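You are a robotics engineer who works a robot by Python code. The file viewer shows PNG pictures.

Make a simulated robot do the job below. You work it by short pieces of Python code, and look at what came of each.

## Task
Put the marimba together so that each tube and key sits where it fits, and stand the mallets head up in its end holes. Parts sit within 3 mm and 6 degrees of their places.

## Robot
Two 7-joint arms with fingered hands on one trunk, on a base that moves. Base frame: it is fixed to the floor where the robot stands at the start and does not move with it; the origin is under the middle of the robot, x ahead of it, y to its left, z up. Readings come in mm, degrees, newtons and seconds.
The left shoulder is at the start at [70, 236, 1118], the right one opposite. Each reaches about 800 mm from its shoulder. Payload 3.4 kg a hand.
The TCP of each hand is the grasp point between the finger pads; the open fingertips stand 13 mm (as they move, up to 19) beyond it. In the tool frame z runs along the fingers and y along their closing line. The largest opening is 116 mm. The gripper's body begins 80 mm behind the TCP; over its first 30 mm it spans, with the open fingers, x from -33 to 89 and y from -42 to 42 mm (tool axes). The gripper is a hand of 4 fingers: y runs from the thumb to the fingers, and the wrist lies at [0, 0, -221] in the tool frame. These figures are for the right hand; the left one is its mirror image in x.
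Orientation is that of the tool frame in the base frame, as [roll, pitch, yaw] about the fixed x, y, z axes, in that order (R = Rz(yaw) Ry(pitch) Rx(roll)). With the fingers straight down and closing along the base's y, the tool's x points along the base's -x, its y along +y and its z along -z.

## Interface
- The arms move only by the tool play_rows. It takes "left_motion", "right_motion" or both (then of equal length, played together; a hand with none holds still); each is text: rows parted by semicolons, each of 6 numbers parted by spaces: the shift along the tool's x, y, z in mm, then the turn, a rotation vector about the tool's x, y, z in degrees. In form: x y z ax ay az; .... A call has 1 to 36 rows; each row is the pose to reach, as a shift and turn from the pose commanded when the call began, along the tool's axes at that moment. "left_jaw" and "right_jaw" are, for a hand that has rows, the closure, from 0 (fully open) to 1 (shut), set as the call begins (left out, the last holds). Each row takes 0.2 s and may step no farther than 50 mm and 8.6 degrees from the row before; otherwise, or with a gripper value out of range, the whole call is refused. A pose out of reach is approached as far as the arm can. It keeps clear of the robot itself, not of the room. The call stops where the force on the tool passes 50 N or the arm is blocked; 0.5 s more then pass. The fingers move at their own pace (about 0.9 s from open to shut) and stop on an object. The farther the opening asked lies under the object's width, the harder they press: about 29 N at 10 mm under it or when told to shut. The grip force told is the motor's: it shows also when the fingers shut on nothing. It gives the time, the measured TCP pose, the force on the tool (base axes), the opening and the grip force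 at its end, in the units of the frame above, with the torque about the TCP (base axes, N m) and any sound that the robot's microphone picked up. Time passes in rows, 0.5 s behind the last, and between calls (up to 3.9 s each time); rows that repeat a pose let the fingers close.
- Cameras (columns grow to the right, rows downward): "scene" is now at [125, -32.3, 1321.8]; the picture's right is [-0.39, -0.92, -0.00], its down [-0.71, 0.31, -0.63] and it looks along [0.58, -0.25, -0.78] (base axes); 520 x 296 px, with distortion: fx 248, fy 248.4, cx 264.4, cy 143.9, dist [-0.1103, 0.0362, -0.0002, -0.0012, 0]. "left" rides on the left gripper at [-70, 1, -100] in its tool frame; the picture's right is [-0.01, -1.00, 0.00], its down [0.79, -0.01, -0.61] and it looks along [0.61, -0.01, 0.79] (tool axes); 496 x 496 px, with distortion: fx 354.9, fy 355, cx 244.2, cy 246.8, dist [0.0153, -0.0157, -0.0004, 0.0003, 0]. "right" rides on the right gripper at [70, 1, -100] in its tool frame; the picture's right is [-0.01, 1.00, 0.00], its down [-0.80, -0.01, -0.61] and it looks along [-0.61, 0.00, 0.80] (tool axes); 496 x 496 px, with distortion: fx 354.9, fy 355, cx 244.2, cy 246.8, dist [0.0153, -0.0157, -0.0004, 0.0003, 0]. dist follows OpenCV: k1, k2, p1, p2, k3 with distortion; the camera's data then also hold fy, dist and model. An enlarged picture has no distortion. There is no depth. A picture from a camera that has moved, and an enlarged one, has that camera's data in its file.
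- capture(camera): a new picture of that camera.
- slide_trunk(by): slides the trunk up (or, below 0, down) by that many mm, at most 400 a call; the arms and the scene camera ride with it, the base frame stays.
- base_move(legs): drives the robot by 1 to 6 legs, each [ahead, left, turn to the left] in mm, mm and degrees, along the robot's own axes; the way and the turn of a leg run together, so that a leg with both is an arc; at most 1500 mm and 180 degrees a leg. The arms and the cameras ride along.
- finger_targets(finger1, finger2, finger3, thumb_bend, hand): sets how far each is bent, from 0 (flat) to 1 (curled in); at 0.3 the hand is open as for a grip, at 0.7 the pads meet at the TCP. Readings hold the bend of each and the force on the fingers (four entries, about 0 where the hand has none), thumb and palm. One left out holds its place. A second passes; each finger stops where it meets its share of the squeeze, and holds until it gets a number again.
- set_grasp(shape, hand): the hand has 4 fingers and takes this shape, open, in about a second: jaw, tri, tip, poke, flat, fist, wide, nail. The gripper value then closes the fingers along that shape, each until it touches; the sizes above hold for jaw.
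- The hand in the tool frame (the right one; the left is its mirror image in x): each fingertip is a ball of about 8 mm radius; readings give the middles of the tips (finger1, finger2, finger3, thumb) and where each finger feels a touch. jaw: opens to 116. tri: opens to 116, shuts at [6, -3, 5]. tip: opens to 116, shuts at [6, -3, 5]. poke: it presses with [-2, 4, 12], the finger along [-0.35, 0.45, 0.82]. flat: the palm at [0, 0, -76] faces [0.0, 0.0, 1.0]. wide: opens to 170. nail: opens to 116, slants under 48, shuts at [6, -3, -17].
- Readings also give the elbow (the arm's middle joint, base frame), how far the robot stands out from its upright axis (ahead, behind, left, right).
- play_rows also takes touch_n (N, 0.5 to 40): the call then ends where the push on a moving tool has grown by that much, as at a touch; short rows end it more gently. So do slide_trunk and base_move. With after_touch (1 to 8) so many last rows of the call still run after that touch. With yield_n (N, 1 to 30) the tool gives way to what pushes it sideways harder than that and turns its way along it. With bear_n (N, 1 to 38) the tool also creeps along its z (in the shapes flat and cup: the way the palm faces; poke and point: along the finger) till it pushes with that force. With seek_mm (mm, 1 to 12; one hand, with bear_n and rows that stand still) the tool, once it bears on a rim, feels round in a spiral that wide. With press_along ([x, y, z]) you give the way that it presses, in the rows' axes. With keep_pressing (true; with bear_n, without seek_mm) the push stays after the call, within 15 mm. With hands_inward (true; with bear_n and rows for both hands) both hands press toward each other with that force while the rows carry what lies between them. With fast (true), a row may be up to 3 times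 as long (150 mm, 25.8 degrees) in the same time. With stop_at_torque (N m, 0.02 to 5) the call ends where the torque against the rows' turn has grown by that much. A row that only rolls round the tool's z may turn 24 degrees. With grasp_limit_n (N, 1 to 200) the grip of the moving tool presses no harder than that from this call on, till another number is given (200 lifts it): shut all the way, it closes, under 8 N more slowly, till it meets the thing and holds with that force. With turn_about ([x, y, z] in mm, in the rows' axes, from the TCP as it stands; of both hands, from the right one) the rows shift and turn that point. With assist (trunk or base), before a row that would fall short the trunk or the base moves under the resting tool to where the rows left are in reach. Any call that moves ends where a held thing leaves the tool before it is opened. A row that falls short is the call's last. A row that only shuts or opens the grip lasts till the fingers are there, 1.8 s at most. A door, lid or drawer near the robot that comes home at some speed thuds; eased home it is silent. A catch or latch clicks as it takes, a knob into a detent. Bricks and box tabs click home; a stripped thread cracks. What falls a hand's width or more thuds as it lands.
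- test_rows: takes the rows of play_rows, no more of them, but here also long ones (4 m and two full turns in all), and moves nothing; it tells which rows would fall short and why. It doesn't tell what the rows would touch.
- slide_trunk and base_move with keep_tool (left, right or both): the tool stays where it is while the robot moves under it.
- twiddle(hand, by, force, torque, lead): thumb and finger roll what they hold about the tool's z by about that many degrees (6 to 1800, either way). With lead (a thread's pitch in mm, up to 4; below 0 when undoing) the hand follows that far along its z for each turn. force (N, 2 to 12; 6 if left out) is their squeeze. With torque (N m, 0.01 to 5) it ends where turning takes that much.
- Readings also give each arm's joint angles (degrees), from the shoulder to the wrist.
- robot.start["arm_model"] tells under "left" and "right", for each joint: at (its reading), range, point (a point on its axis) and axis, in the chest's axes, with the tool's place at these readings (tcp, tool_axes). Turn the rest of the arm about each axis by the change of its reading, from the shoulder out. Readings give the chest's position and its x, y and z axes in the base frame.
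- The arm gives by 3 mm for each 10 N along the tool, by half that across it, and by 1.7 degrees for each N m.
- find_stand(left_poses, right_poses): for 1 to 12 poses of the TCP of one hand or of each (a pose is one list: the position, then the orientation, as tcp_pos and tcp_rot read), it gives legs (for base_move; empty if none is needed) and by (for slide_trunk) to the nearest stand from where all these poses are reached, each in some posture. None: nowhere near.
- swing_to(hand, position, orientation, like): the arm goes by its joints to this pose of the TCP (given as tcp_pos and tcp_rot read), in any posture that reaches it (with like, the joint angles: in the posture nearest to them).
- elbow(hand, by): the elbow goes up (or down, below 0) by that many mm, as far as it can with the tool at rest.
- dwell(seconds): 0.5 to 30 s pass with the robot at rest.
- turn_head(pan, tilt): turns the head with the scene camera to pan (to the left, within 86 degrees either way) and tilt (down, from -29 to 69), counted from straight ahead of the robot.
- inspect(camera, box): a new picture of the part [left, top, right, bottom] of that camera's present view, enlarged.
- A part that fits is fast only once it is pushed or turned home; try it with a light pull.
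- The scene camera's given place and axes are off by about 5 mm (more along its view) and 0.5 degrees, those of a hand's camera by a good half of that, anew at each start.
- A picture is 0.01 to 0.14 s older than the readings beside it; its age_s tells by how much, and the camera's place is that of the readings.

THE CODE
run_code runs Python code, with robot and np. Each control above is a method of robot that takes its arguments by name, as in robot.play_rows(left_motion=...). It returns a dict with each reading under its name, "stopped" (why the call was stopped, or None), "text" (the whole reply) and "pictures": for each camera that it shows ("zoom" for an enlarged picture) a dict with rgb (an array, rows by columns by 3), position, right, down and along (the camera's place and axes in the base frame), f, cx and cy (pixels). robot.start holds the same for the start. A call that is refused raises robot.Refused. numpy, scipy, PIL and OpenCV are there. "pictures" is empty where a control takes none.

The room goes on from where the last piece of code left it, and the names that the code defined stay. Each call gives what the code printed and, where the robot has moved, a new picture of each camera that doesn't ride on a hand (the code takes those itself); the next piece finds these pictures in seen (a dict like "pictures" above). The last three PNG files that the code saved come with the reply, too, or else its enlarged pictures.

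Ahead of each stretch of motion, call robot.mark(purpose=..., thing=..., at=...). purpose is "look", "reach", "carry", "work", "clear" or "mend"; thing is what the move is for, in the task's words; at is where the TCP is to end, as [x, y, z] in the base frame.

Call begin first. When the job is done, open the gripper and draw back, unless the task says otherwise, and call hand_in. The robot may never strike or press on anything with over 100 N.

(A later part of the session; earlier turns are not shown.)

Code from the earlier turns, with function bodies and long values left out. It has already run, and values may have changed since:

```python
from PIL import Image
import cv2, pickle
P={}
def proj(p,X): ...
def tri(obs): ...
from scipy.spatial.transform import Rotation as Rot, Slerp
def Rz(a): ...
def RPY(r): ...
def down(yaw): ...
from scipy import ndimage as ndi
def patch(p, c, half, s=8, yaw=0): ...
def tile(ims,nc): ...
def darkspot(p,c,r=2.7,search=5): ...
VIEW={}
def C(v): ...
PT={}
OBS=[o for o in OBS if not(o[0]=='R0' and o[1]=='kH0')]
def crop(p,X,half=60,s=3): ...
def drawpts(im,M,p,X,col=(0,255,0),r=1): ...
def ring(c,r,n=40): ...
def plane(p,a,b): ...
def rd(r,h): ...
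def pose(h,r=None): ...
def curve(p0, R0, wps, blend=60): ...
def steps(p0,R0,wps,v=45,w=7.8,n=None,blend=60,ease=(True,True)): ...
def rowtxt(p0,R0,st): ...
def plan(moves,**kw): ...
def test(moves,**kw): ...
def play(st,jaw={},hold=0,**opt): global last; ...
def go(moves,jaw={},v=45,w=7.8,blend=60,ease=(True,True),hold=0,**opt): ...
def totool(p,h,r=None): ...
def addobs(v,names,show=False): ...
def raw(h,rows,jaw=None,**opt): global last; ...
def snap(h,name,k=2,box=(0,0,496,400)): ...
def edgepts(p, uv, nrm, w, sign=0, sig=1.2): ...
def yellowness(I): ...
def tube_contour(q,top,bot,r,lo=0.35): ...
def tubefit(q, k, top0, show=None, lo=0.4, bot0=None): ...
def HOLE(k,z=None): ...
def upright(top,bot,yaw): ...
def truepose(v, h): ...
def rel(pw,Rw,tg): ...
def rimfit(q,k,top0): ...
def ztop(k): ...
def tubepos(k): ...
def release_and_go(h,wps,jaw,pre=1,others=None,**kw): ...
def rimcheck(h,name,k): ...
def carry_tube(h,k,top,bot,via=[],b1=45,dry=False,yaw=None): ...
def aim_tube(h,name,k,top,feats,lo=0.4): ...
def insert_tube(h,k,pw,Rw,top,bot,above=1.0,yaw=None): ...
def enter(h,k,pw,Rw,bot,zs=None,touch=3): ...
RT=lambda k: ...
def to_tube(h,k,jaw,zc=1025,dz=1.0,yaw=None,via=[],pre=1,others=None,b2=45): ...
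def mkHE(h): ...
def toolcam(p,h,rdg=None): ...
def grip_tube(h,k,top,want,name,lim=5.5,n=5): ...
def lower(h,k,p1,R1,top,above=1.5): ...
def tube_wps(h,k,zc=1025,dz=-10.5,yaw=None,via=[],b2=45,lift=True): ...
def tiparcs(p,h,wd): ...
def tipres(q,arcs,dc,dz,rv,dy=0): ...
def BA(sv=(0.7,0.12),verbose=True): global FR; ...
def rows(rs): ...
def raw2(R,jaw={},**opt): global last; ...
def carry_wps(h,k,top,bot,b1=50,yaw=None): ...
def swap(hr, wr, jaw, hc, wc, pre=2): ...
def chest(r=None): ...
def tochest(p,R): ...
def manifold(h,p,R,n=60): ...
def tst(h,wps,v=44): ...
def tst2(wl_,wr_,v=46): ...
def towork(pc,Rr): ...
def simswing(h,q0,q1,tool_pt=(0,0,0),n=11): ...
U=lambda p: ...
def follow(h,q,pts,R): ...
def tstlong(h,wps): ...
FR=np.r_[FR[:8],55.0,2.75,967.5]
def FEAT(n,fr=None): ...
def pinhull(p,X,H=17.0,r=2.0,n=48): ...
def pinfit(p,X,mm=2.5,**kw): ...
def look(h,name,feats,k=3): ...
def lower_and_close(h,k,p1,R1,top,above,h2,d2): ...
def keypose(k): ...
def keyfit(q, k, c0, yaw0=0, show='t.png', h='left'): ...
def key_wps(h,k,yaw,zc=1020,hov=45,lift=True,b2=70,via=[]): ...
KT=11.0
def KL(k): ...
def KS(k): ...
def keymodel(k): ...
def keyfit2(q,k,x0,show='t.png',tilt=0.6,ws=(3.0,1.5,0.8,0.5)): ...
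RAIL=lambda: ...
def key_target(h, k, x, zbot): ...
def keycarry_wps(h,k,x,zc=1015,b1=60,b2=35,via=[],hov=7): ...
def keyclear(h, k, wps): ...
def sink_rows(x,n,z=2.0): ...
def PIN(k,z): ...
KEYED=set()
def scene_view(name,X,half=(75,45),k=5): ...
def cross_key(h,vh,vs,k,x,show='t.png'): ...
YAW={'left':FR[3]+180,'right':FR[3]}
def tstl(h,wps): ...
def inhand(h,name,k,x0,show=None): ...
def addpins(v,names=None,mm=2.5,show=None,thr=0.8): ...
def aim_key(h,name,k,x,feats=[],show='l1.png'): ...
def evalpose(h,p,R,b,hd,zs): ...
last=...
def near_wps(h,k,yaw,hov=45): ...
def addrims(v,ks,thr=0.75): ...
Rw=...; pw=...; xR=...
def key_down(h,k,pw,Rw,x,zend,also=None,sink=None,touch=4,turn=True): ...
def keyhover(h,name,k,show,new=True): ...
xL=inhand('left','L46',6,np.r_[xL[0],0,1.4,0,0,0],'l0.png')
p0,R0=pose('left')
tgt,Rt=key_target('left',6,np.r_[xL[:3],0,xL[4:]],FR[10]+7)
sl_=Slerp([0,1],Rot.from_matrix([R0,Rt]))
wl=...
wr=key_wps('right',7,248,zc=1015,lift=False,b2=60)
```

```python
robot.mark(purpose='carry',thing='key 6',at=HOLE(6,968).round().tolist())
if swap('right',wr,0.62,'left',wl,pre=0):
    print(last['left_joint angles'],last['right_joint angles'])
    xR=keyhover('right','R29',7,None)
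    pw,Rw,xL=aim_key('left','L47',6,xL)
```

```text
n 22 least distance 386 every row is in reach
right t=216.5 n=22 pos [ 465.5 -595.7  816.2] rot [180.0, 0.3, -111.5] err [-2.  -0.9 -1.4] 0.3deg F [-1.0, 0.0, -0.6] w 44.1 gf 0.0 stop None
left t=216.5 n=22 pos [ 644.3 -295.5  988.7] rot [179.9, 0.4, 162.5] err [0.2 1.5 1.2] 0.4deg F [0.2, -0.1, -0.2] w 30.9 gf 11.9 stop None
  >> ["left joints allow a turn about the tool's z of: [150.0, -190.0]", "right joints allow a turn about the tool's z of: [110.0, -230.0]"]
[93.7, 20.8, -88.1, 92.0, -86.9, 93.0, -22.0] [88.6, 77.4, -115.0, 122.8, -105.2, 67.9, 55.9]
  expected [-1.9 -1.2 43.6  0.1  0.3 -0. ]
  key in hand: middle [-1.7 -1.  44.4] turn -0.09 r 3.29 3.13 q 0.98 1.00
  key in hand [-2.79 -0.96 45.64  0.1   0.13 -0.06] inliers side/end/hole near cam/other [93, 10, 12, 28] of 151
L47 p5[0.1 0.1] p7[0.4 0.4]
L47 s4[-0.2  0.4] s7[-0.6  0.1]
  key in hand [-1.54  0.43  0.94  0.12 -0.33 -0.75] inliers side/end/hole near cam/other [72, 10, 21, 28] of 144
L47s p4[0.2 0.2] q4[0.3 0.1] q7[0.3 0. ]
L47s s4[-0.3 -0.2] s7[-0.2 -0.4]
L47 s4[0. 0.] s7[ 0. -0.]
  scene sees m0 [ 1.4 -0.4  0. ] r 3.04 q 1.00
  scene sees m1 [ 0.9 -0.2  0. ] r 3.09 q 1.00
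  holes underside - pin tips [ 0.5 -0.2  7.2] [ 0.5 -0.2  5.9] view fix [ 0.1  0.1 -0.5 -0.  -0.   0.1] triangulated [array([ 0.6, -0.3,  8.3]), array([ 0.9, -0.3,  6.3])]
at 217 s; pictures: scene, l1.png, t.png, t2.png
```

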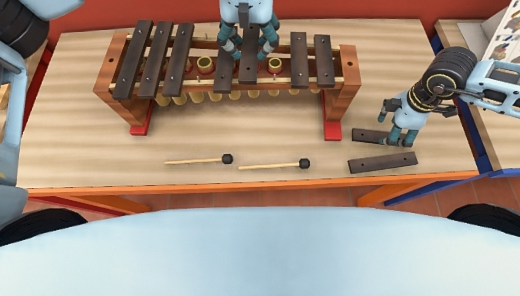

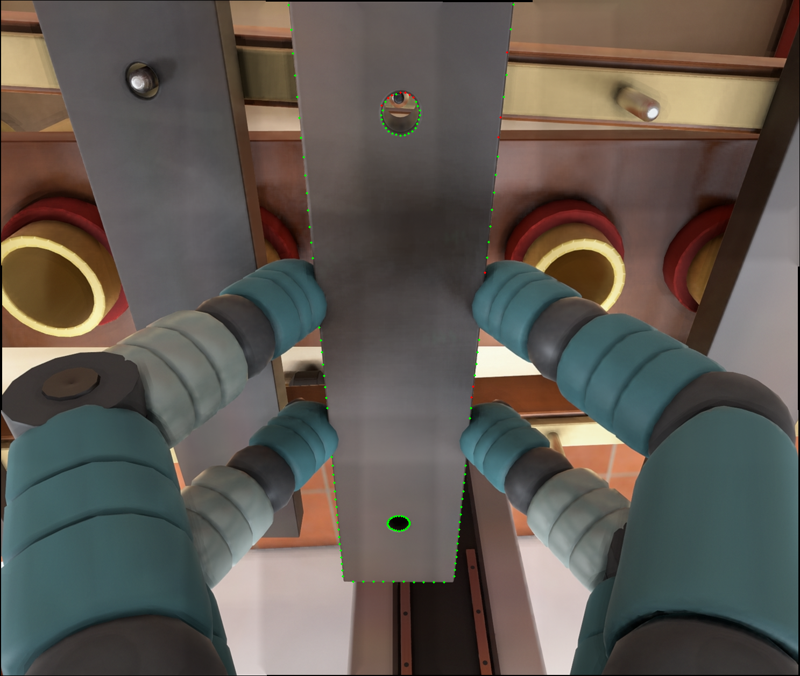

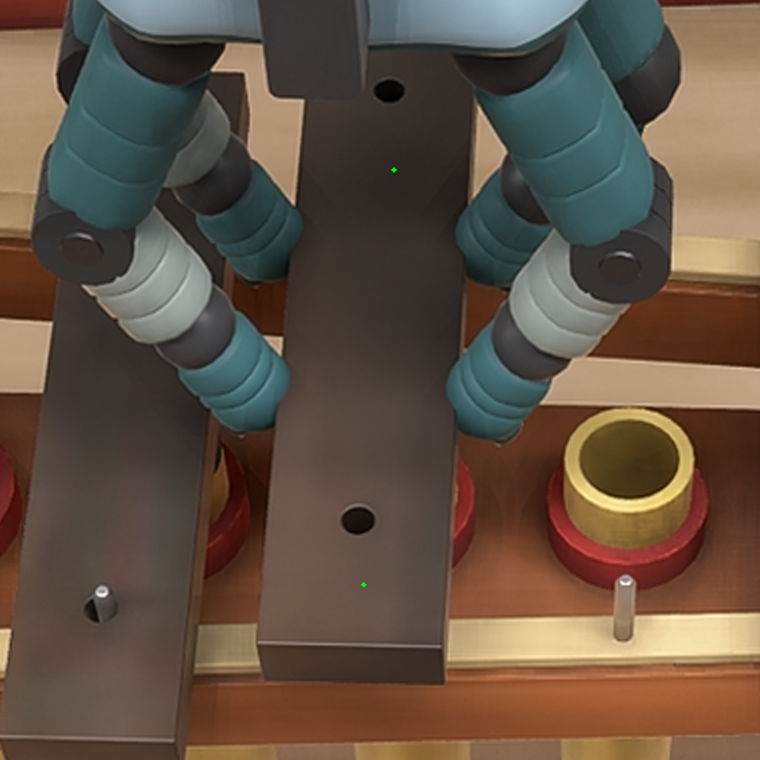

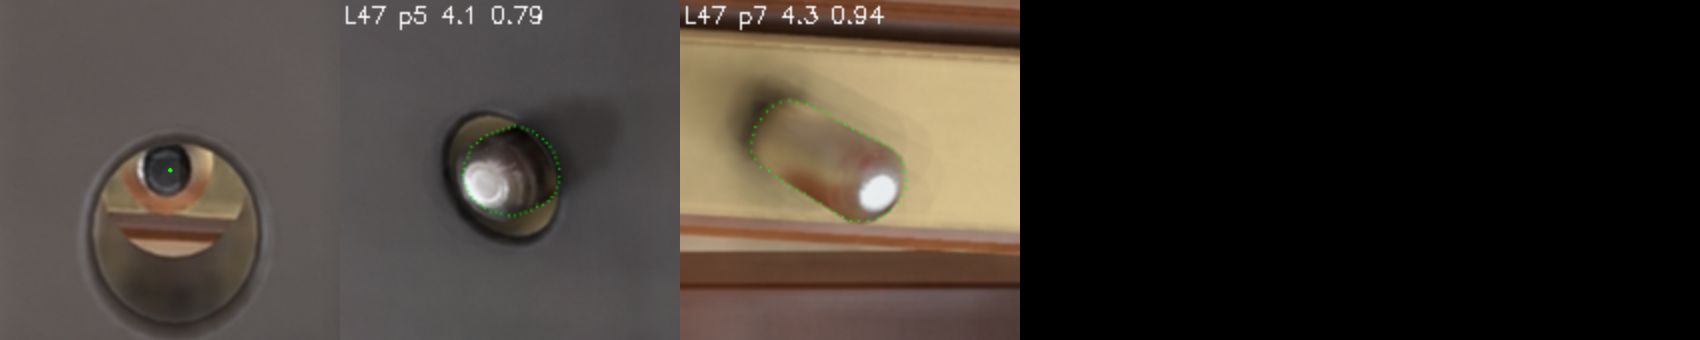

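```python
xR=np.array([-1.8,-1.0,44.4,0,0,-0.08])
key_down('left',6,pw+[0.15,0,0.5],Rw,xL,RAIL()+4.5,sink=('right',xR))
x=inhand('left','L48',6,np.r_[xL[:3],0,0,xL[5]],'l1.png');xR=keyhover('right','R30',7,'l0.png')
```

```text
dyaw -0.01 first row [0.7 0.  3.  0.  0.  0. ]
left t=218.7 pos [644.7, -297.3, 968.1] rot [179.8, 0.3, 162.5] F [-1.3, 0.7, -0.1] w 30.7 gf 12.5 ff [10.3, 10.4, 10.4, 0.0, 10.3, 0.1] stop None 
   tips [[-19.3, 22.7, 3.8], [19.6, 22.3, 4.3], [18.1, -21.7, 4.3], [-19.8, -22.2, 3.7]] [[-19.1, 18.6, 3.4], [18.6, 17.5, 4.2], [19.2, -17.5, 4.8], [-19.4, -16.1, 4.0]]
right t=218.7 pos [468.0, -594.9, 775.4] rot [179.8, 0.5, -111.5] F [-0.1, -0.9, 0.5] w 46.3 gf 0.1 ff [0.0, 0.1, 0.0, 0.0, 0.0, 0.0] stop None 
   tips [[19.3, 30.7, 5.3], [-19.2, 32.0, 5.1], [-19.6, -30.7, 4.5], [18.4, -31.2, 5.0]] None
  key in hand [-1.63  0.35  0.89  0.08 -0.08 -0.62] inliers side/end/hole near cam/other [70, 10, 20, 28] of 141
  expected [-0.3  0.3  3.   0.   0.4 -0. ]
  key in hand: middle [0.8 0.9 3.6] turn -0.09 r 3.34 3.17 q 0.90 1.00
  key in hand [-0.49  0.96  4.58  0.01  0.12 -0.04] inliers side/end/hole near cam/other [89, 10, 8, 28] of 147
at 219 s; pictures: scene, l1.png, l0.png
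```

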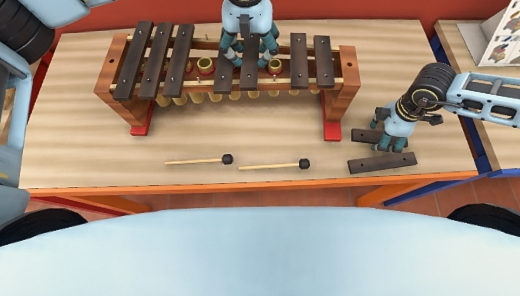

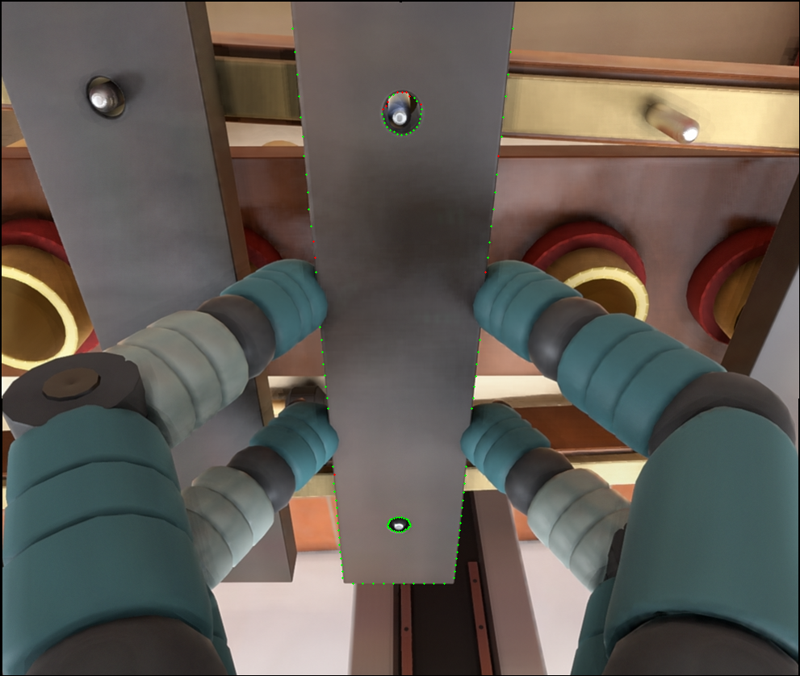

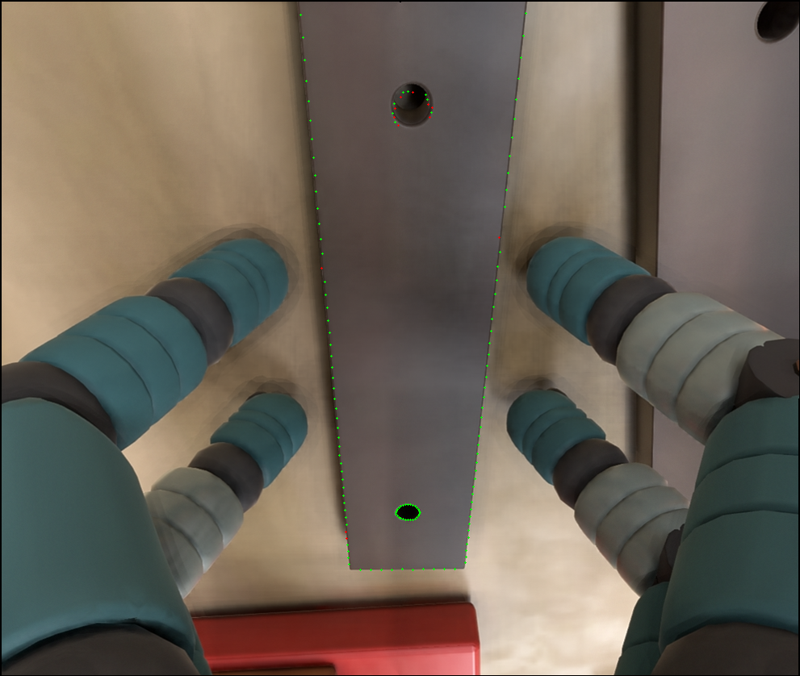

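```python
KEYED.add(6);KW=33.9
robot.mark(purpose='reach',thing='key 7',at=keypose(7)[0].round().tolist())
raw2({'right':[[0,0.9,2.0]]*5,'left':[[0,0,z] for z in (0,0,-10,-28,-40)]},{'right':1,'left':0.68},grasp_limit_n=12)
xR=inhand('right','R31',7,[0.8,0,1.5,0,0,0],'l0.png')
ZT=FR[6]-KT
ims=[]
for v in ('S5','S0','R0'):
    for c in ((521,-118),(462,-297)):
        ims.append(patch(C(v),(c[0],c[1],ZT+8),110,5,78.7+90+180)[450:650])
im=tile(ims,1).copy()
for i in range(6):
    for x in range(-100,101,10): cv2.line(im,(550+5*x,i*200+(10 if x%50 else 0)),(550+5*x,i*200+25),(0,255,0))
    cv2.line(im,(0,i*200+100),(60,i*200+100),(0,255,0));cv2.line(im,(1040,i*200+100),(1100,i*200+100),(0,255,0))
Image.fromarray(im).save('t.png')
```

```text
right t=220.2 pos [467.8, -595.8, 774.5] rot [179.8, 0.5, -111.5] F [0.1, -0.1, -0.1] w 29.4 gf 11.4 ff [10.8, 10.7, 10.0, 0.1, 11.9, 0.0] stop None 
   tips [[18.5, 24.1, 3.9], [-19.4, 22.4, 4.7], [-18.2, -22.0, 3.5], [18.7, -20.8, 3.4]] [[18.8, 17.7, 3.6], [-18.2, 16.8, 3.8], [-18.7, -17.0, 4.0], [19.2, -16.0, 3.9]]
left t=220.2 pos [643.2, -298.3, 1010.2] rot [179.9, 0.4, 162.7] F [-0.1, -0.3, 0.0] w 37.4 gf 0.1 ff [0.0, 0.1, 0.1, 0.1, 0.0, 0.0] stop None 
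   tips [[-18.6, 26.4, 4.4], [19.0, 26.0, 4.3], [19.0, -26.3, 4.1], [-19.0, -26.5, 3.2]] None
  key in hand [0.6  1.17 1.51 0.06 0.15 1.38] inliers side/end/hole near cam/other [67, 10, 19, 28] of 141
at 220 s; pictures: scene, l0.png, t.png
```

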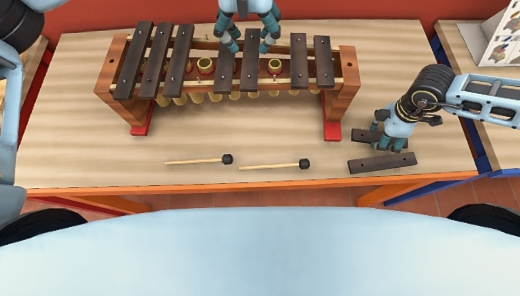

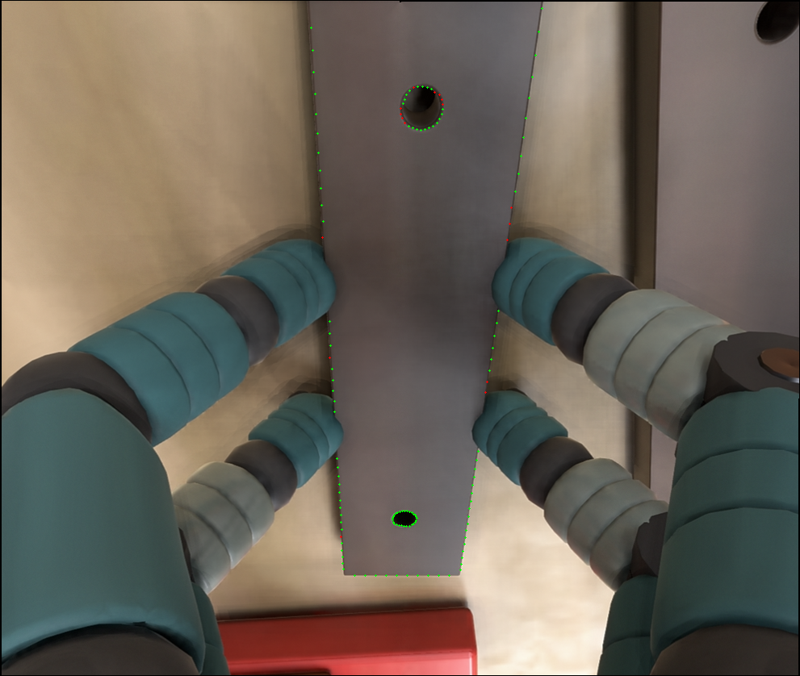

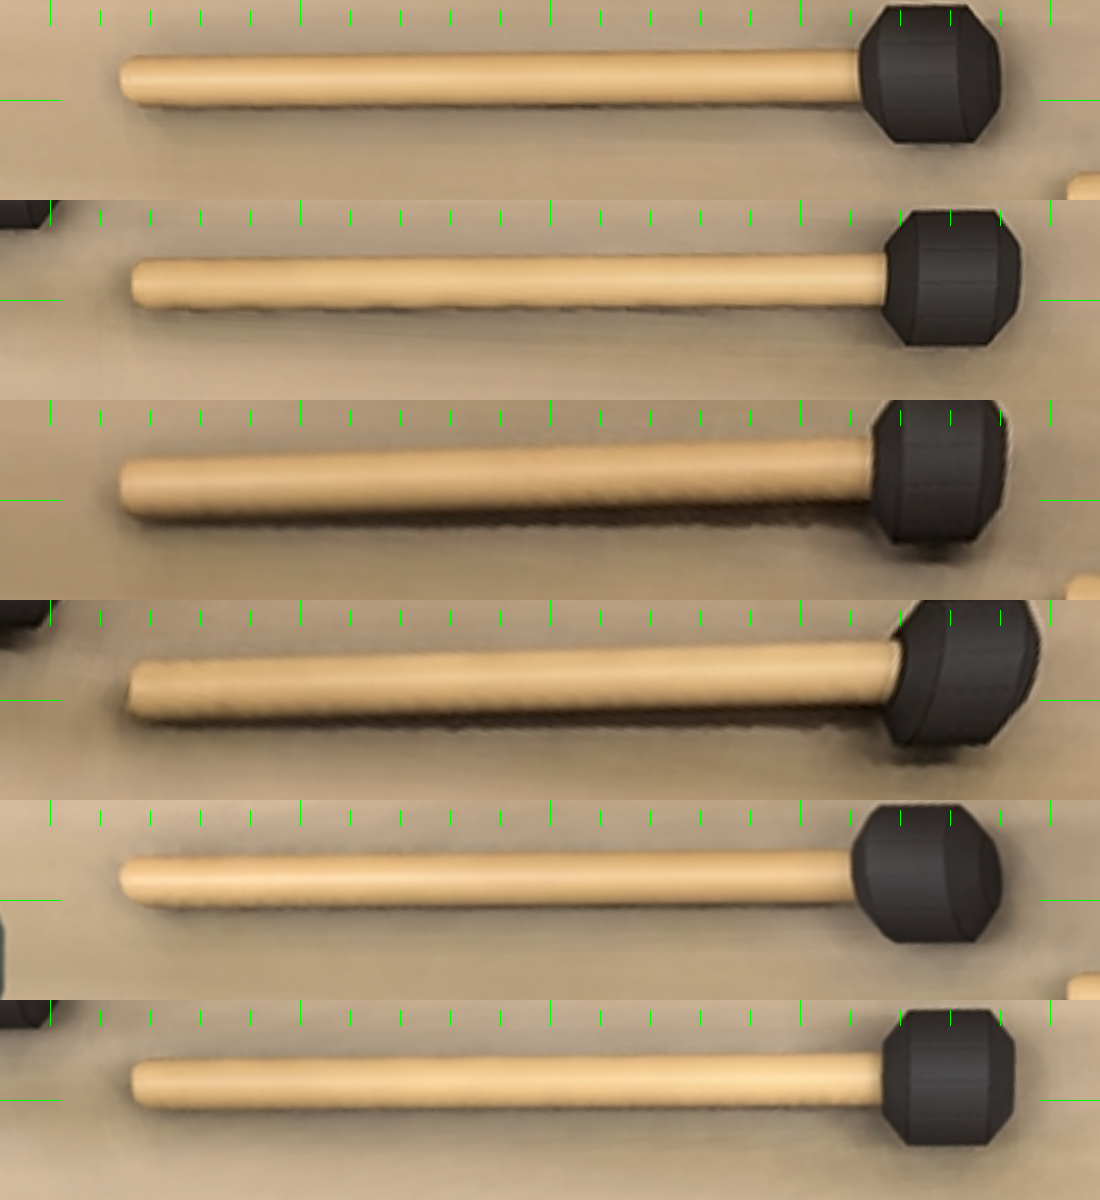

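```python
def unpatch(c,px): return np.array([c[0],c[1],ZT+8])+Rz(348.7)@[(100-px[1])/5,(550-px[0])/5,0]
MAL={}
for nm,c,d in (('M1',(521,-118),{'S5':((122,81),(930,74)),'S0':((121,90),(939,70)),'R0':((121,82),(927,73))}),('M2',(462,-297),{'S5':((132,85),(953,78)),'S0':((129,92),(963,72)),'R0':((132,84),(948,77))})):
    o=[tri([(C(v),proj(C(v),unpatch(c,px[i]))) for v,px in d.items()]) for i in (0,1)];MAL[nm]=(o[0][0],o[1][0]);print(nm,o,np.linalg.norm(o[0][0]-o[1][0]))
p0,R0=pose('left')
wl=[((680,90,1025),down(125))];wr=keycarry_wps('right',7,np.r_[xR[:3],0,xR[4:]],zc=1020,b1=40);print(keyclear('right',7,wr))
robot.mark(purpose='carry',thing='key 7',at=HOLE(7,968).round().tolist())
a=steps(*pose('right'),wr,v=44);b=steps(*pose('left'),wl,v=44);b=b+[b[-1]]*(len(a)-len(b))
t=robot.test_rows(left_motion=rowtxt(*pose('left'),b),right_motion=rowtxt(*pose('right'),a))['text'].split('\n')[0];print(t,len(a))
if t.startswith('every'):
    play({'left':b,'right':a});print(last['left_joint angles'],last['right_joint angles'])
    pw,Rw,xR=aim_key('right','R32',7,xR)
```

```text
M1 [(array([542. , -34. , 767.7]), [0.3, 0.6, 0.5]), (array([ 509.5, -194. ,  773.6]), [0.3, 0.6, 0.4])] 163.363752091301
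M2 [(array([ 482.1, -215.5,  767.2]), [0.1, 0.4, 0.4]), (array([ 449. , -375.7,  774.7]), [0.2, 0.7, 0.6])] 163.76203721214182
(np.float64(975.5), 765)
every row is in reach 21
left t=225.9 n=21 pos [ 679.2   92.8 1023.1] rot [179.7, -0.1, 125.1] err [-0.8  2.8 -1.9] 0.3deg F [0.0, -0.5, 0.5] w 37.6 gf 0.0 stop None
right t=225.9 n=21 pos [ 629.6 -339.4  985.2] rot [179.9, 0.0, -14.9] err [-1.3  4.1 -2.5] 0.3deg F [-0.1, -0.5, -0.3] w 29.3 gf 12.2 stop None
  >> ["left joints allow a turn about the tool's z of: [60.0, -270.0]", "right joints allow a turn about the tool's z of: [190.0, -150.0]"]
[92.3, 86.0, -79.7, 109.6, -85.9, 101.6, -106.9] [99.5, 19.1, -95.3, 91.4, -81.3, 87.6, -17.4]
R32 p6[-0.5 -1.5] p8[-0.8  1.1]
R32
  key in hand [0.73 1.04 0.88 0.15 0.55 1.37] inliers side/end/hole near cam/other [54, 10, 16, 27] of 140
R32s p4[0.1 0.2] q4[0.1 0.2]
R32s s4[-0.3 -0.1]
R32
  scene sees m0 [-5.5  2.2  0. ] r 4.02 q 0.33
  scene sees m1 [1.  1.4 0. ] r 3.09 q 1.00
  holes underside - pin tips [-3.   4.2  7. ] [-3.3  3.1  6. ] view fix [-0.2 -0.2  0.3 -0.   0.   0.3] triangulated [array([-3. ,  3.1,  6.3])]
at 226 s; pictures: scene, l1.png, t.png, t2.png
```

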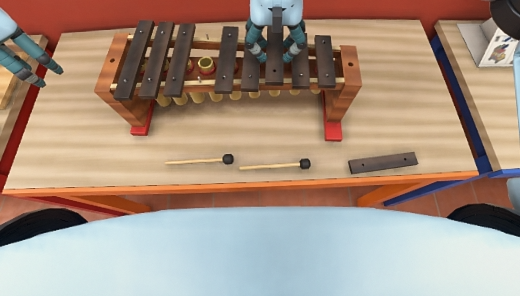

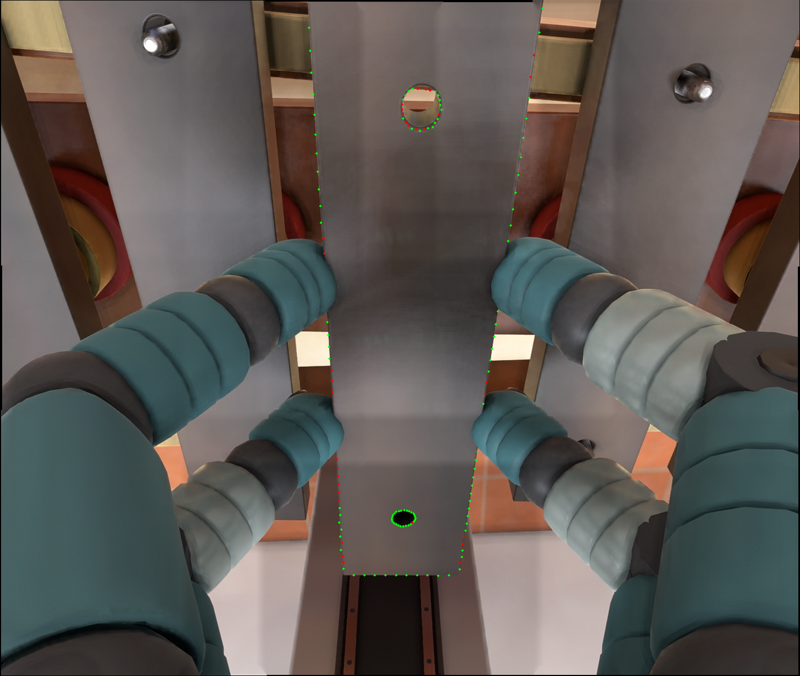

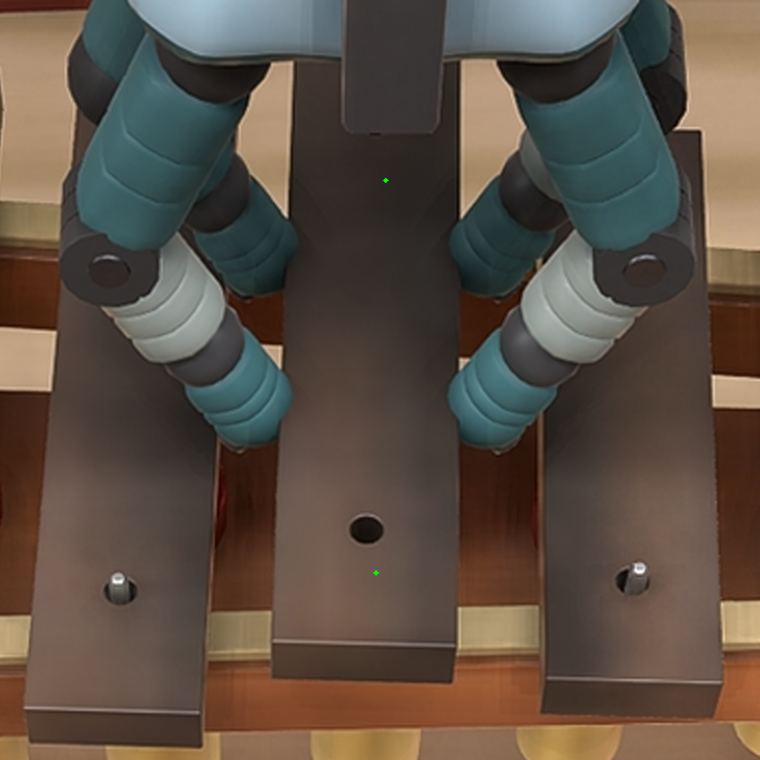

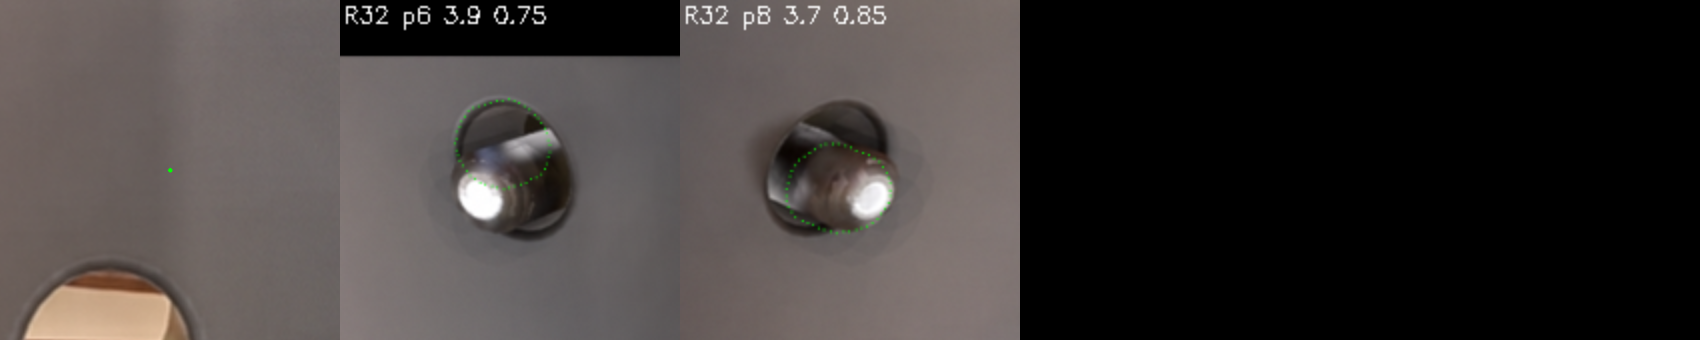

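```python
def addtips(v,names,mm=3.5,show=None):
    p=C(v);out=[]
    for n in names:
        X=FEAT(n);Xt=X+[0,0,8];uv=proj(p,Xt);H,W=p['rgb'].shape[:2]
        OBS[:]=[o for o in OBS if (o[0],o[1])!=(v,n)]
        dep=(Xt-p['position'])@p['along'];sc=p['f']/dep;w=int(mm*sc)+3
        if dep<20 or not(w<uv[0]<W-w and 3<uv[1]<H-w): continue
        x0,y0=int(uv[0])-w,max(0,int(uv[1])-w);I=p['rgb'][y0:int(uv[1])+w+1,x0:x0+2*w+1].astype(float).min(2)
        S_=ndi.gaussian_filter(I,0.6*sc);i,j=np.unravel_index(S_.argmax(),S_.shape)
        if S_.max()<np.median(I)+55: continue
        yy,xx=np.mgrid[:I.shape[0],:I.shape[1]];m=(np.hypot(yy-i,xx-j)<1.7*sc)&(I>(S_.max()+np.median(I))/2)
        m=ndi.binary_fill_holes(m);c=np.array([xx[m].mean()+x0,yy[m].mean()+y0]);d=c-uv
        if np.linalg.norm(d/sc)>mm-0.8: continue
        OBS.append((v,n,proj(p,X)+d,2.5 if p['cam']!='scene' else 1.5));out.append(f'{n}{d/sc}')
        if show is not None:
            im,M=crop(p,Xt,int(7*sc),max(1,int(14/sc)));cv2.circle(im,tuple(int(round(x)) for x in M@np.r_[c,1]),2,(255,0,0),-1);show.append(cv2.resize(im,(200,200)))
    print(v,*out)
sh=[]
OBS[:]=[o for o in OBS if not(o[1][0] in 'pq' and o[3]==4)]
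VIEW['R32']=np.zeros(6)
addtips('R32',['p6','p8'],show=sh);addtips('R32s',['q5','q6','q8','q9','p5','p9'],2.5,show=sh)
Image.fromarray(tile(sh,8)).save('t2.png')
BA(verbose=False)
def cross_key(h,vh,vs,k,x,show='t.png',new=True):
    sg=np.sign(toolcam(P[vh],h)['position'][0])
    if new:
        scene_view(vs,HOLE(k,965)+(HOLE(5,965)-HOLE(k,965))*0.15)
        free=[j for j in range(1,10) if j!=k and j not in KEYED]
        if free: addpins(vs,[a+str(j) for a in 'pq' for j in free],mm=2)
        addtips(vs,['q'+str(j) for j in KEYED],2.2);BA(verbose=False)
    pw,Rw,q=truepose(vh,h);Rk=Rw@RPY(x[3:]);ck=pw+Rw@x[:3];nm=[]
    for a,n in ((1,'m0'),(-1,'m1')):
        X=ck+Rk@[a*sg*KS(k)/2,0,0];c,r,ql=darkspot(C(vs),X,3.2,3);print('  scene sees',n,c-X,'r %.2f q %.2f'%(r,ql))
        if ql>0.7 and abs(r-3.2)<0.4: PT[n]=X;OBS.extend([(vh,n,proj(C(vh),X),1.5),(vs,n,proj(C(vs),c),1.0)]);nm.append(n)
    BA(verbose=False)
    OBS[:]=[o for o in OBS if o[1] not in ('m0','m1')]
    pw,Rw,q=truepose(vh,h);Rk=Rw@RPY(x[3:]);ck=pw+Rw@x[:3]
    Hb=np.array([ck+Rk@[a*sg*KS(k)/2,0,KT] for a in (1,-1)])
    print('  holes underside - pin tips',*(Hb-PIN(k,FR[10])),'view fix',VIEW.get(vh),'triangulated',[PT[n]-PIN(k,FR[10]+KT)[int(n[1])] for n in nm])
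    if show:
        p=C(vs);im,M=crop(p,HOLE(k,965),190,2);drawpts(im,M,p,PIN(k,FR[10]),r=2);Image.fromarray(im).save(show)
    return pw,Rw
xR=keyfit2(toolcam(P['R32'],'right'),7,[0.6,1.1,1.4,0,0.15,1.38],None,tilt=0.1,ws=(0.8,0.6,0.5))
pw,Rw=cross_key('right','R32','R32s',7,xR,None,False)
```

```text
R32 p6[-0.4  1.1] p8[-0.5  0.7]
R32s q5[0.3 0.3] q6[0.4 0.3] q8[0.6 0.1] q9[0.6 0.1] p5[0.2 0.2] p9[ 0.4 -0.1]
  key in hand [0.75 1.01 1.   0.03 0.55 1.4 ] inliers side/end/hole near cam/other [55, 10, 15, 27] of 141
  scene sees m0 [-5.8  2.2  0. ] r 4.24 q 0.35
  scene sees m1 [ 0.4 -0.2  0. ] r 3.09 q 1.00
  holes underside - pin tips [-2.2  3.9  6.3] [-2.3  3.6  5.2] view fix [ 0.4 -0.4 -0.3 -0.  -0.  -0.1] triangulated [array([-2.1,  3.6,  5.5])]
at 226 s; pictures: t2.png
```

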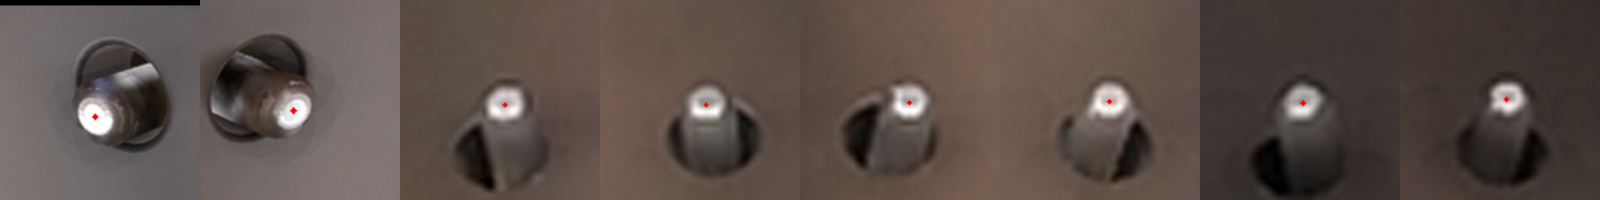

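```python
key_down('right',7,pw,Rw,xR,RAIL()+5.0)
x=inhand('right','R33',7,np.r_[xR[:3],0,0,xR[5]],'l1.png')
cF,aF=keypose(4)
for y in (262,82):
    wr=key_wps('right',4,y,b2=80)
    print(y,test({'right':wr})[0].split('\n')[0],tstl('right',wr+[(cF,None),((cF[0]+5,cF[1],900),None),((cF[0]+25,cF[1]+10,1018),None),(HOLE(4,1015),down(YAW['right'])),(HOLE(4,968),None)]))
```

```text
dyaw -0.16 first row [ 3.1  3.   1.7 -0.  -0.   0.2]
right t=227.6 pos [631.4, -343.9, 969.8] rot [179.9, 0.0, -15.0] F [-0.2, 0.2, -0.6] w 28.0 gf 12.1 ff [11.1, 10.4, 10.5, 0.1, 11.1, 0.0] stop None 
   tips [[18.8, 22.6, 3.5], [-18.9, 22.1, 3.9], [-18.2, -22.0, 3.5], [19.5, -21.1, 4.4]] [[18.8, 18.3, 3.6], [-17.9, 17.9, 3.6], [-19.0, -17.6, 4.2], [18.1, -16.4, 4.0]]
  key in hand [0.89 0.81 1.17 0.01 0.1  1.16] inliers side/end/hole near cam/other [65, 10, 19, 25] of 140
262 right hand would fall short: row 15 (row 15: joint 4 at its end (1 is at the shoulder); short by 11.0 mm and 0.0 degrees; another posture of the arm reaches the last pose; with assist the robot looks for a place from which the rows are in reach) every row is in reach
82 every row is in reach every row is in reach
at 228 s; pictures: scene, l1.png
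```

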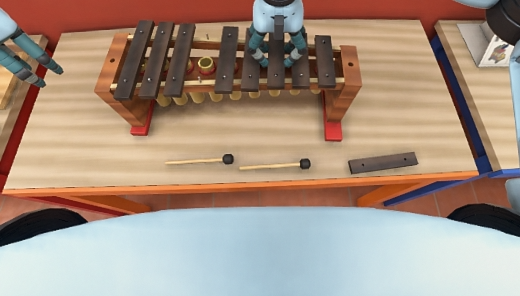

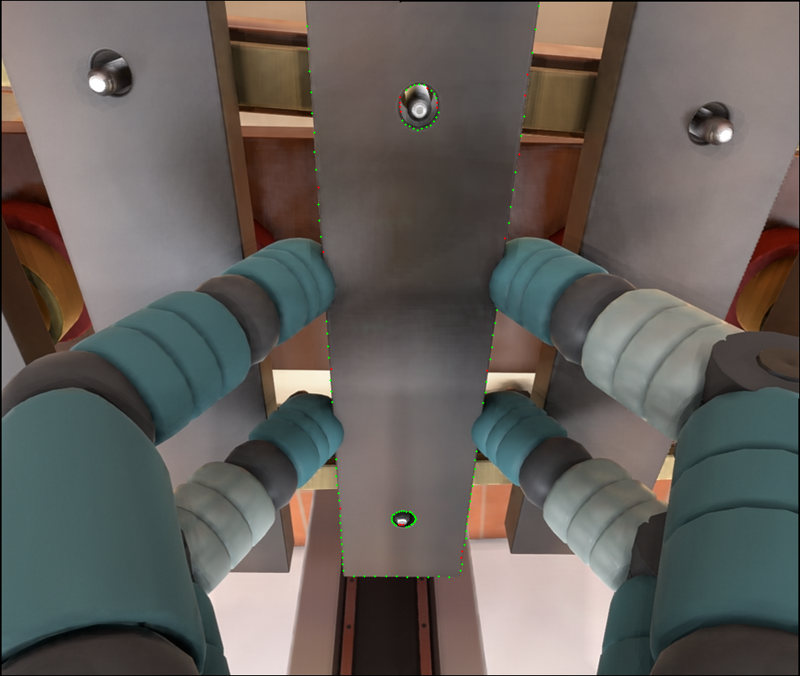

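```python
KEYED.add(7)
p0,R0=pose('right');Rk=down(aF+180);sl_=Slerp([0,1],Rot.from_matrix([R0,Rk]))
wr=[((p0[0],p0[1],1018),R0,25),((495,-600,1015),sl_(0.75).as_matrix(),60),(cF+[0,0,100],Rk,35),(cF+[0,0,45],Rk)]
t=test({'right':wr},v=44);print(t[0].split('\n')[0],t[1])
if t[0].startswith('every'):
    robot.mark(purpose='reach',thing='key 4',at=cF.round().tolist())
    release_and_go('right',wr,0.68,pre=2,v=44);print(last['right_joint angles'])
    xR=keyhover('right','R34',4,'l0.png')
```

```text
every row is in reach 17
right t=232.6 n=19 pos [ 399.6 -574.6  816.1] rot [-179.9, -0.5, -97.8] err [-2.  -0.4 -1.5] 0.6deg F [-0.3, 0.5, -0.5] w 37.2 gf 0.0 stop None
  >> ["right joints allow a turn about the tool's z of: [120.0, -220.0]"]
[81.2, 87.6, -112.9, 136.3, -114.8, 69.2, 47.2]
  expected [-0.7 -0.5 44.1 -0.1 -0.4 -0.4]
  key in hand: middle [-0.8 -0.8 43.2] turn -0.36 r 3.28 3.17 q 0.93 1.00
  key in hand [-1.55 -0.69 44.68 -0.12 -0.53 -0.39] inliers side/end/hole near cam/other [80, 10, 13, 28] of 145
at 233 s; pictures: scene, l0.png
```

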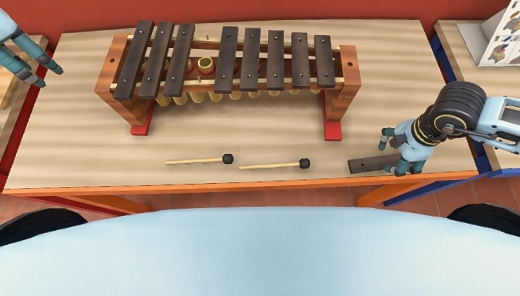

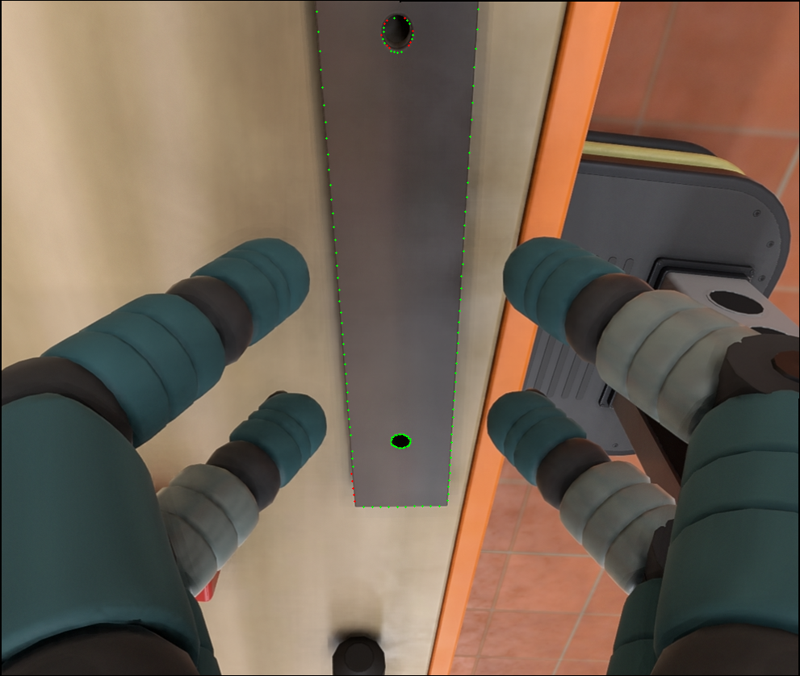

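```python
xR=np.array([-0.8,-0.8,43.5,0,0,-0.36])
raw2({'right':sink_rows(xR,5,2.8)},{'right':0.6})
xR=keyhover('right','R35',4,'l0.png')
if abs(xR[2]-2.5)<2.5 and abs(xR[1])<3 and last['right_force'][2]<3:
    pz=pose('right')[0][2]-FR[6];dz=np.clip(0.5*(xR[2]-0.5+pz)-1.5,-1,3)
    raw2({'right':[[0,xR[1],dz]]*4},{'right':1},grasp_limit_n=12)
    xR=inhand('right','R36',4,np.r_[xR[0],0,1.4,0,0,0],'l1.png')
    p0,R0=pose('right');tgt,Rt=key_target('right',4,np.r_[xR[:3],0,xR[4:]],FR[10]+8);sl_=Slerp([0,1],Rot.from_matrix([R0,Rt]))
    wr=[((p0[0]+3,p0[1]-3,840),R0,35),((470,-630,930),sl_(0.15).as_matrix(),40),((490,-625,1022),sl_(0.3).as_matrix(),35),((tgt[0],tgt[1],1018),Rt,35),(tgt,Rt)]
    print(keyclear('right',4,wr),test({'right':wr+[(HOLE(4,968),None)]},v=44))
```

```text
right t=234.7 pos [400.9, -574.4, 776.2] rot [180.0, -0.4, -97.3] F [-0.5, 0.4, 0.1] w 45.7 gf 0.0 ff [0.1, 0.0, 0.1, 0.0, 0.0, 0.0] stop None 
   tips [[19.1, 30.7, 4.8], [-18.6, 31.2, 4.0], [-18.9, -31.5, 4.1], [18.9, -31.1, 5.7]] None
  expected [ 0.5  0.6  2.7  0.  -0.5  0.1]
  key in hand: middle [0.2 0.3 2.3] turn 0.15 r 3.23 3.25 q 1.00 0.93
  key in hand [-0.    0.35  3.31  0.04 -0.76  0.21] inliers side/end/hole near cam/other [72, 0, 18, 28] of 151
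right t=236.0 pos [401.9, -574.2, 773.1] rot [180.0, -0.4, -97.3] F [0.8, 0.6, 0.4] w 31.5 gf 12.0 ff [9.8, 9.9, 9.2, 0.0, 9.9, 0.1] stop None 
   tips [[19.2, 21.8, 3.9], [-18.9, 21.5, 3.8], [-18.9, -23.3, 3.5], [18.7, -22.0, 4.4]] [[18.9, 16.8, 4.2], [-18.2, 16.8, 4.2], [-19.2, -17.0, 4.1], [19.3, -17.2, 3.9]]
  key in hand [-0.15  0.15  0.72  0.03 -0.52  0.36] inliers side/end/hole near cam/other [62, 10, 19, 28] of 137
(np.float64(975.3), 792) ('every row is in reach\nright fingertips at the last pose, as now bent (base frame): [[685.0, -227.0, 966.0], [649.0, -217.0, 966.0], [661.0, -173.0, 966.0], [698.0, -185.0, 966.0]]', 20)
at 236 s; pictures: scene, l0.png, l1.png
```

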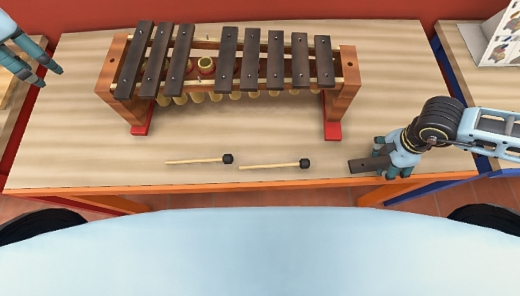

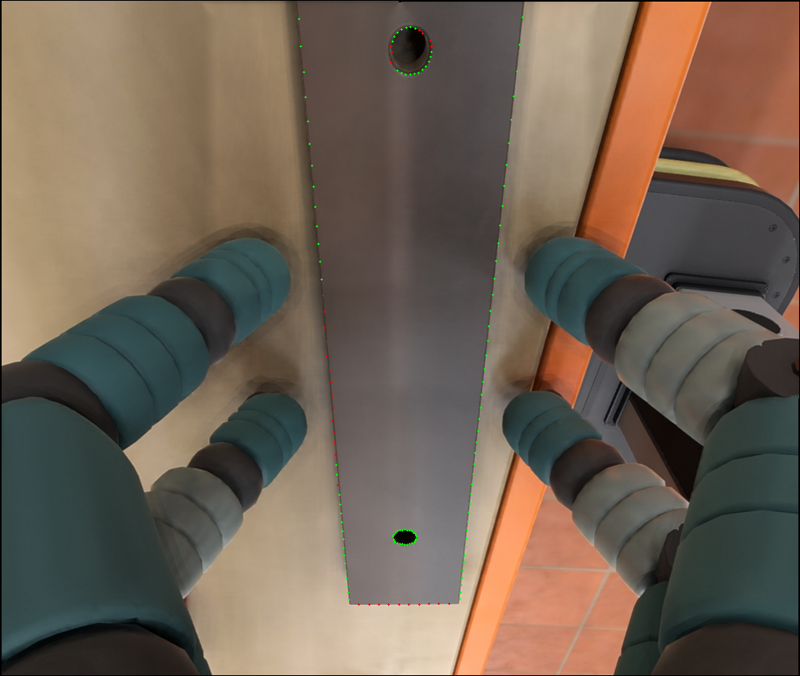

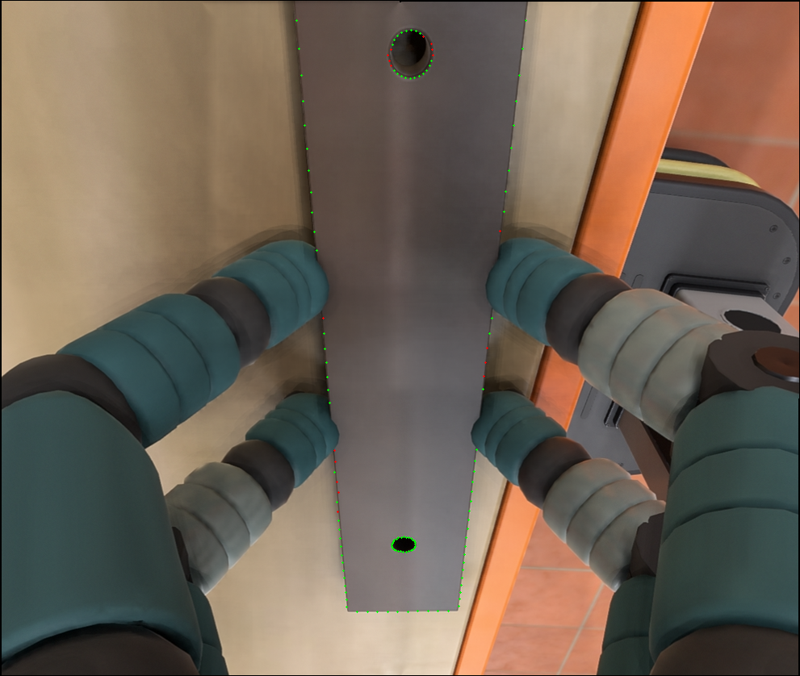

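```python
def aim_key(h,name,k,x,show='l1.png'):
    snap(h,name,3,(0,0,496,420));sh=[]
    addtips(name,['p'+str(j) for j in (k-1,k+1) if j in KEYED],show=sh);BA(verbose=False)
    pw,Rw,q=truepose(name,h);x=keyfit2(q,k,np.r_[x[:3],0,x[4:]],show,tilt=0.2,ws=(1.5,0.8,0.5))
    pw,Rw=cross_key(h,name,name+'s',k,x)
    p=C(name);X=PIN(k,FR[10])[:1];im,M=crop(p,X[0],70,4);drawpts(im,M,p,X,r=3)
    Image.fromarray(tile([cv2.resize(im,(340,340))]+[cv2.resize(a,(340,340)) for a in sh],3)).save('t2.png')
    return pw,Rw,x
robot.mark(purpose='carry',thing='key 4',at=HOLE(4,968).round().tolist())
go({'right':wr},v=44);print(last['right_joint angles'])
pw,Rw,xR=aim_key('right','R37',4,xR)
```

```text
right t=241.4 n=20 pos [ 672.7 -203.6  990.8] rot [-180.0, -0.6, -16.0] err [-1.4 -2.8  2.9] 0.2deg F [0.9, -0.2, -0.3] w 31.1 gf 12.0 stop None
  >> ["right joints allow a turn about the tool's z of: [190.0, -150.0]"]
[96.6, -11.9, -91.7, 57.6, -83.5, 90.5, -18.5]
R37 p3[1.  0.8] p5[-0.1  0.6]
  key in hand [ 0.37  0.05  0.55  0.02 -0.36  0.21] inliers side/end/hole near cam/other [64, 10, 13, 28] of 138
R37s q2[0.4 0.2] q3[0.3 0.3] q5[0.3 0.4] q6[0.3 0.3] q7[0.4 0.3]
  scene sees m0 [ 2.6 -0.5  0. ] r 4.08 q 0.40
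  scene sees m1 [ 0.3 -0.3  0. ] r 3.09 q 1.00
  holes underside - pin tips [-2.  -1.7 11.4] [-2.  -1.9 10.7] view fix [ 0.5  0.1  0.9  0.  -0.  -0. ] triangulated [array([-1.9, -2. , 10.9])]
at 241 s; pictures: scene, l1.png, t.png, t2.png
```

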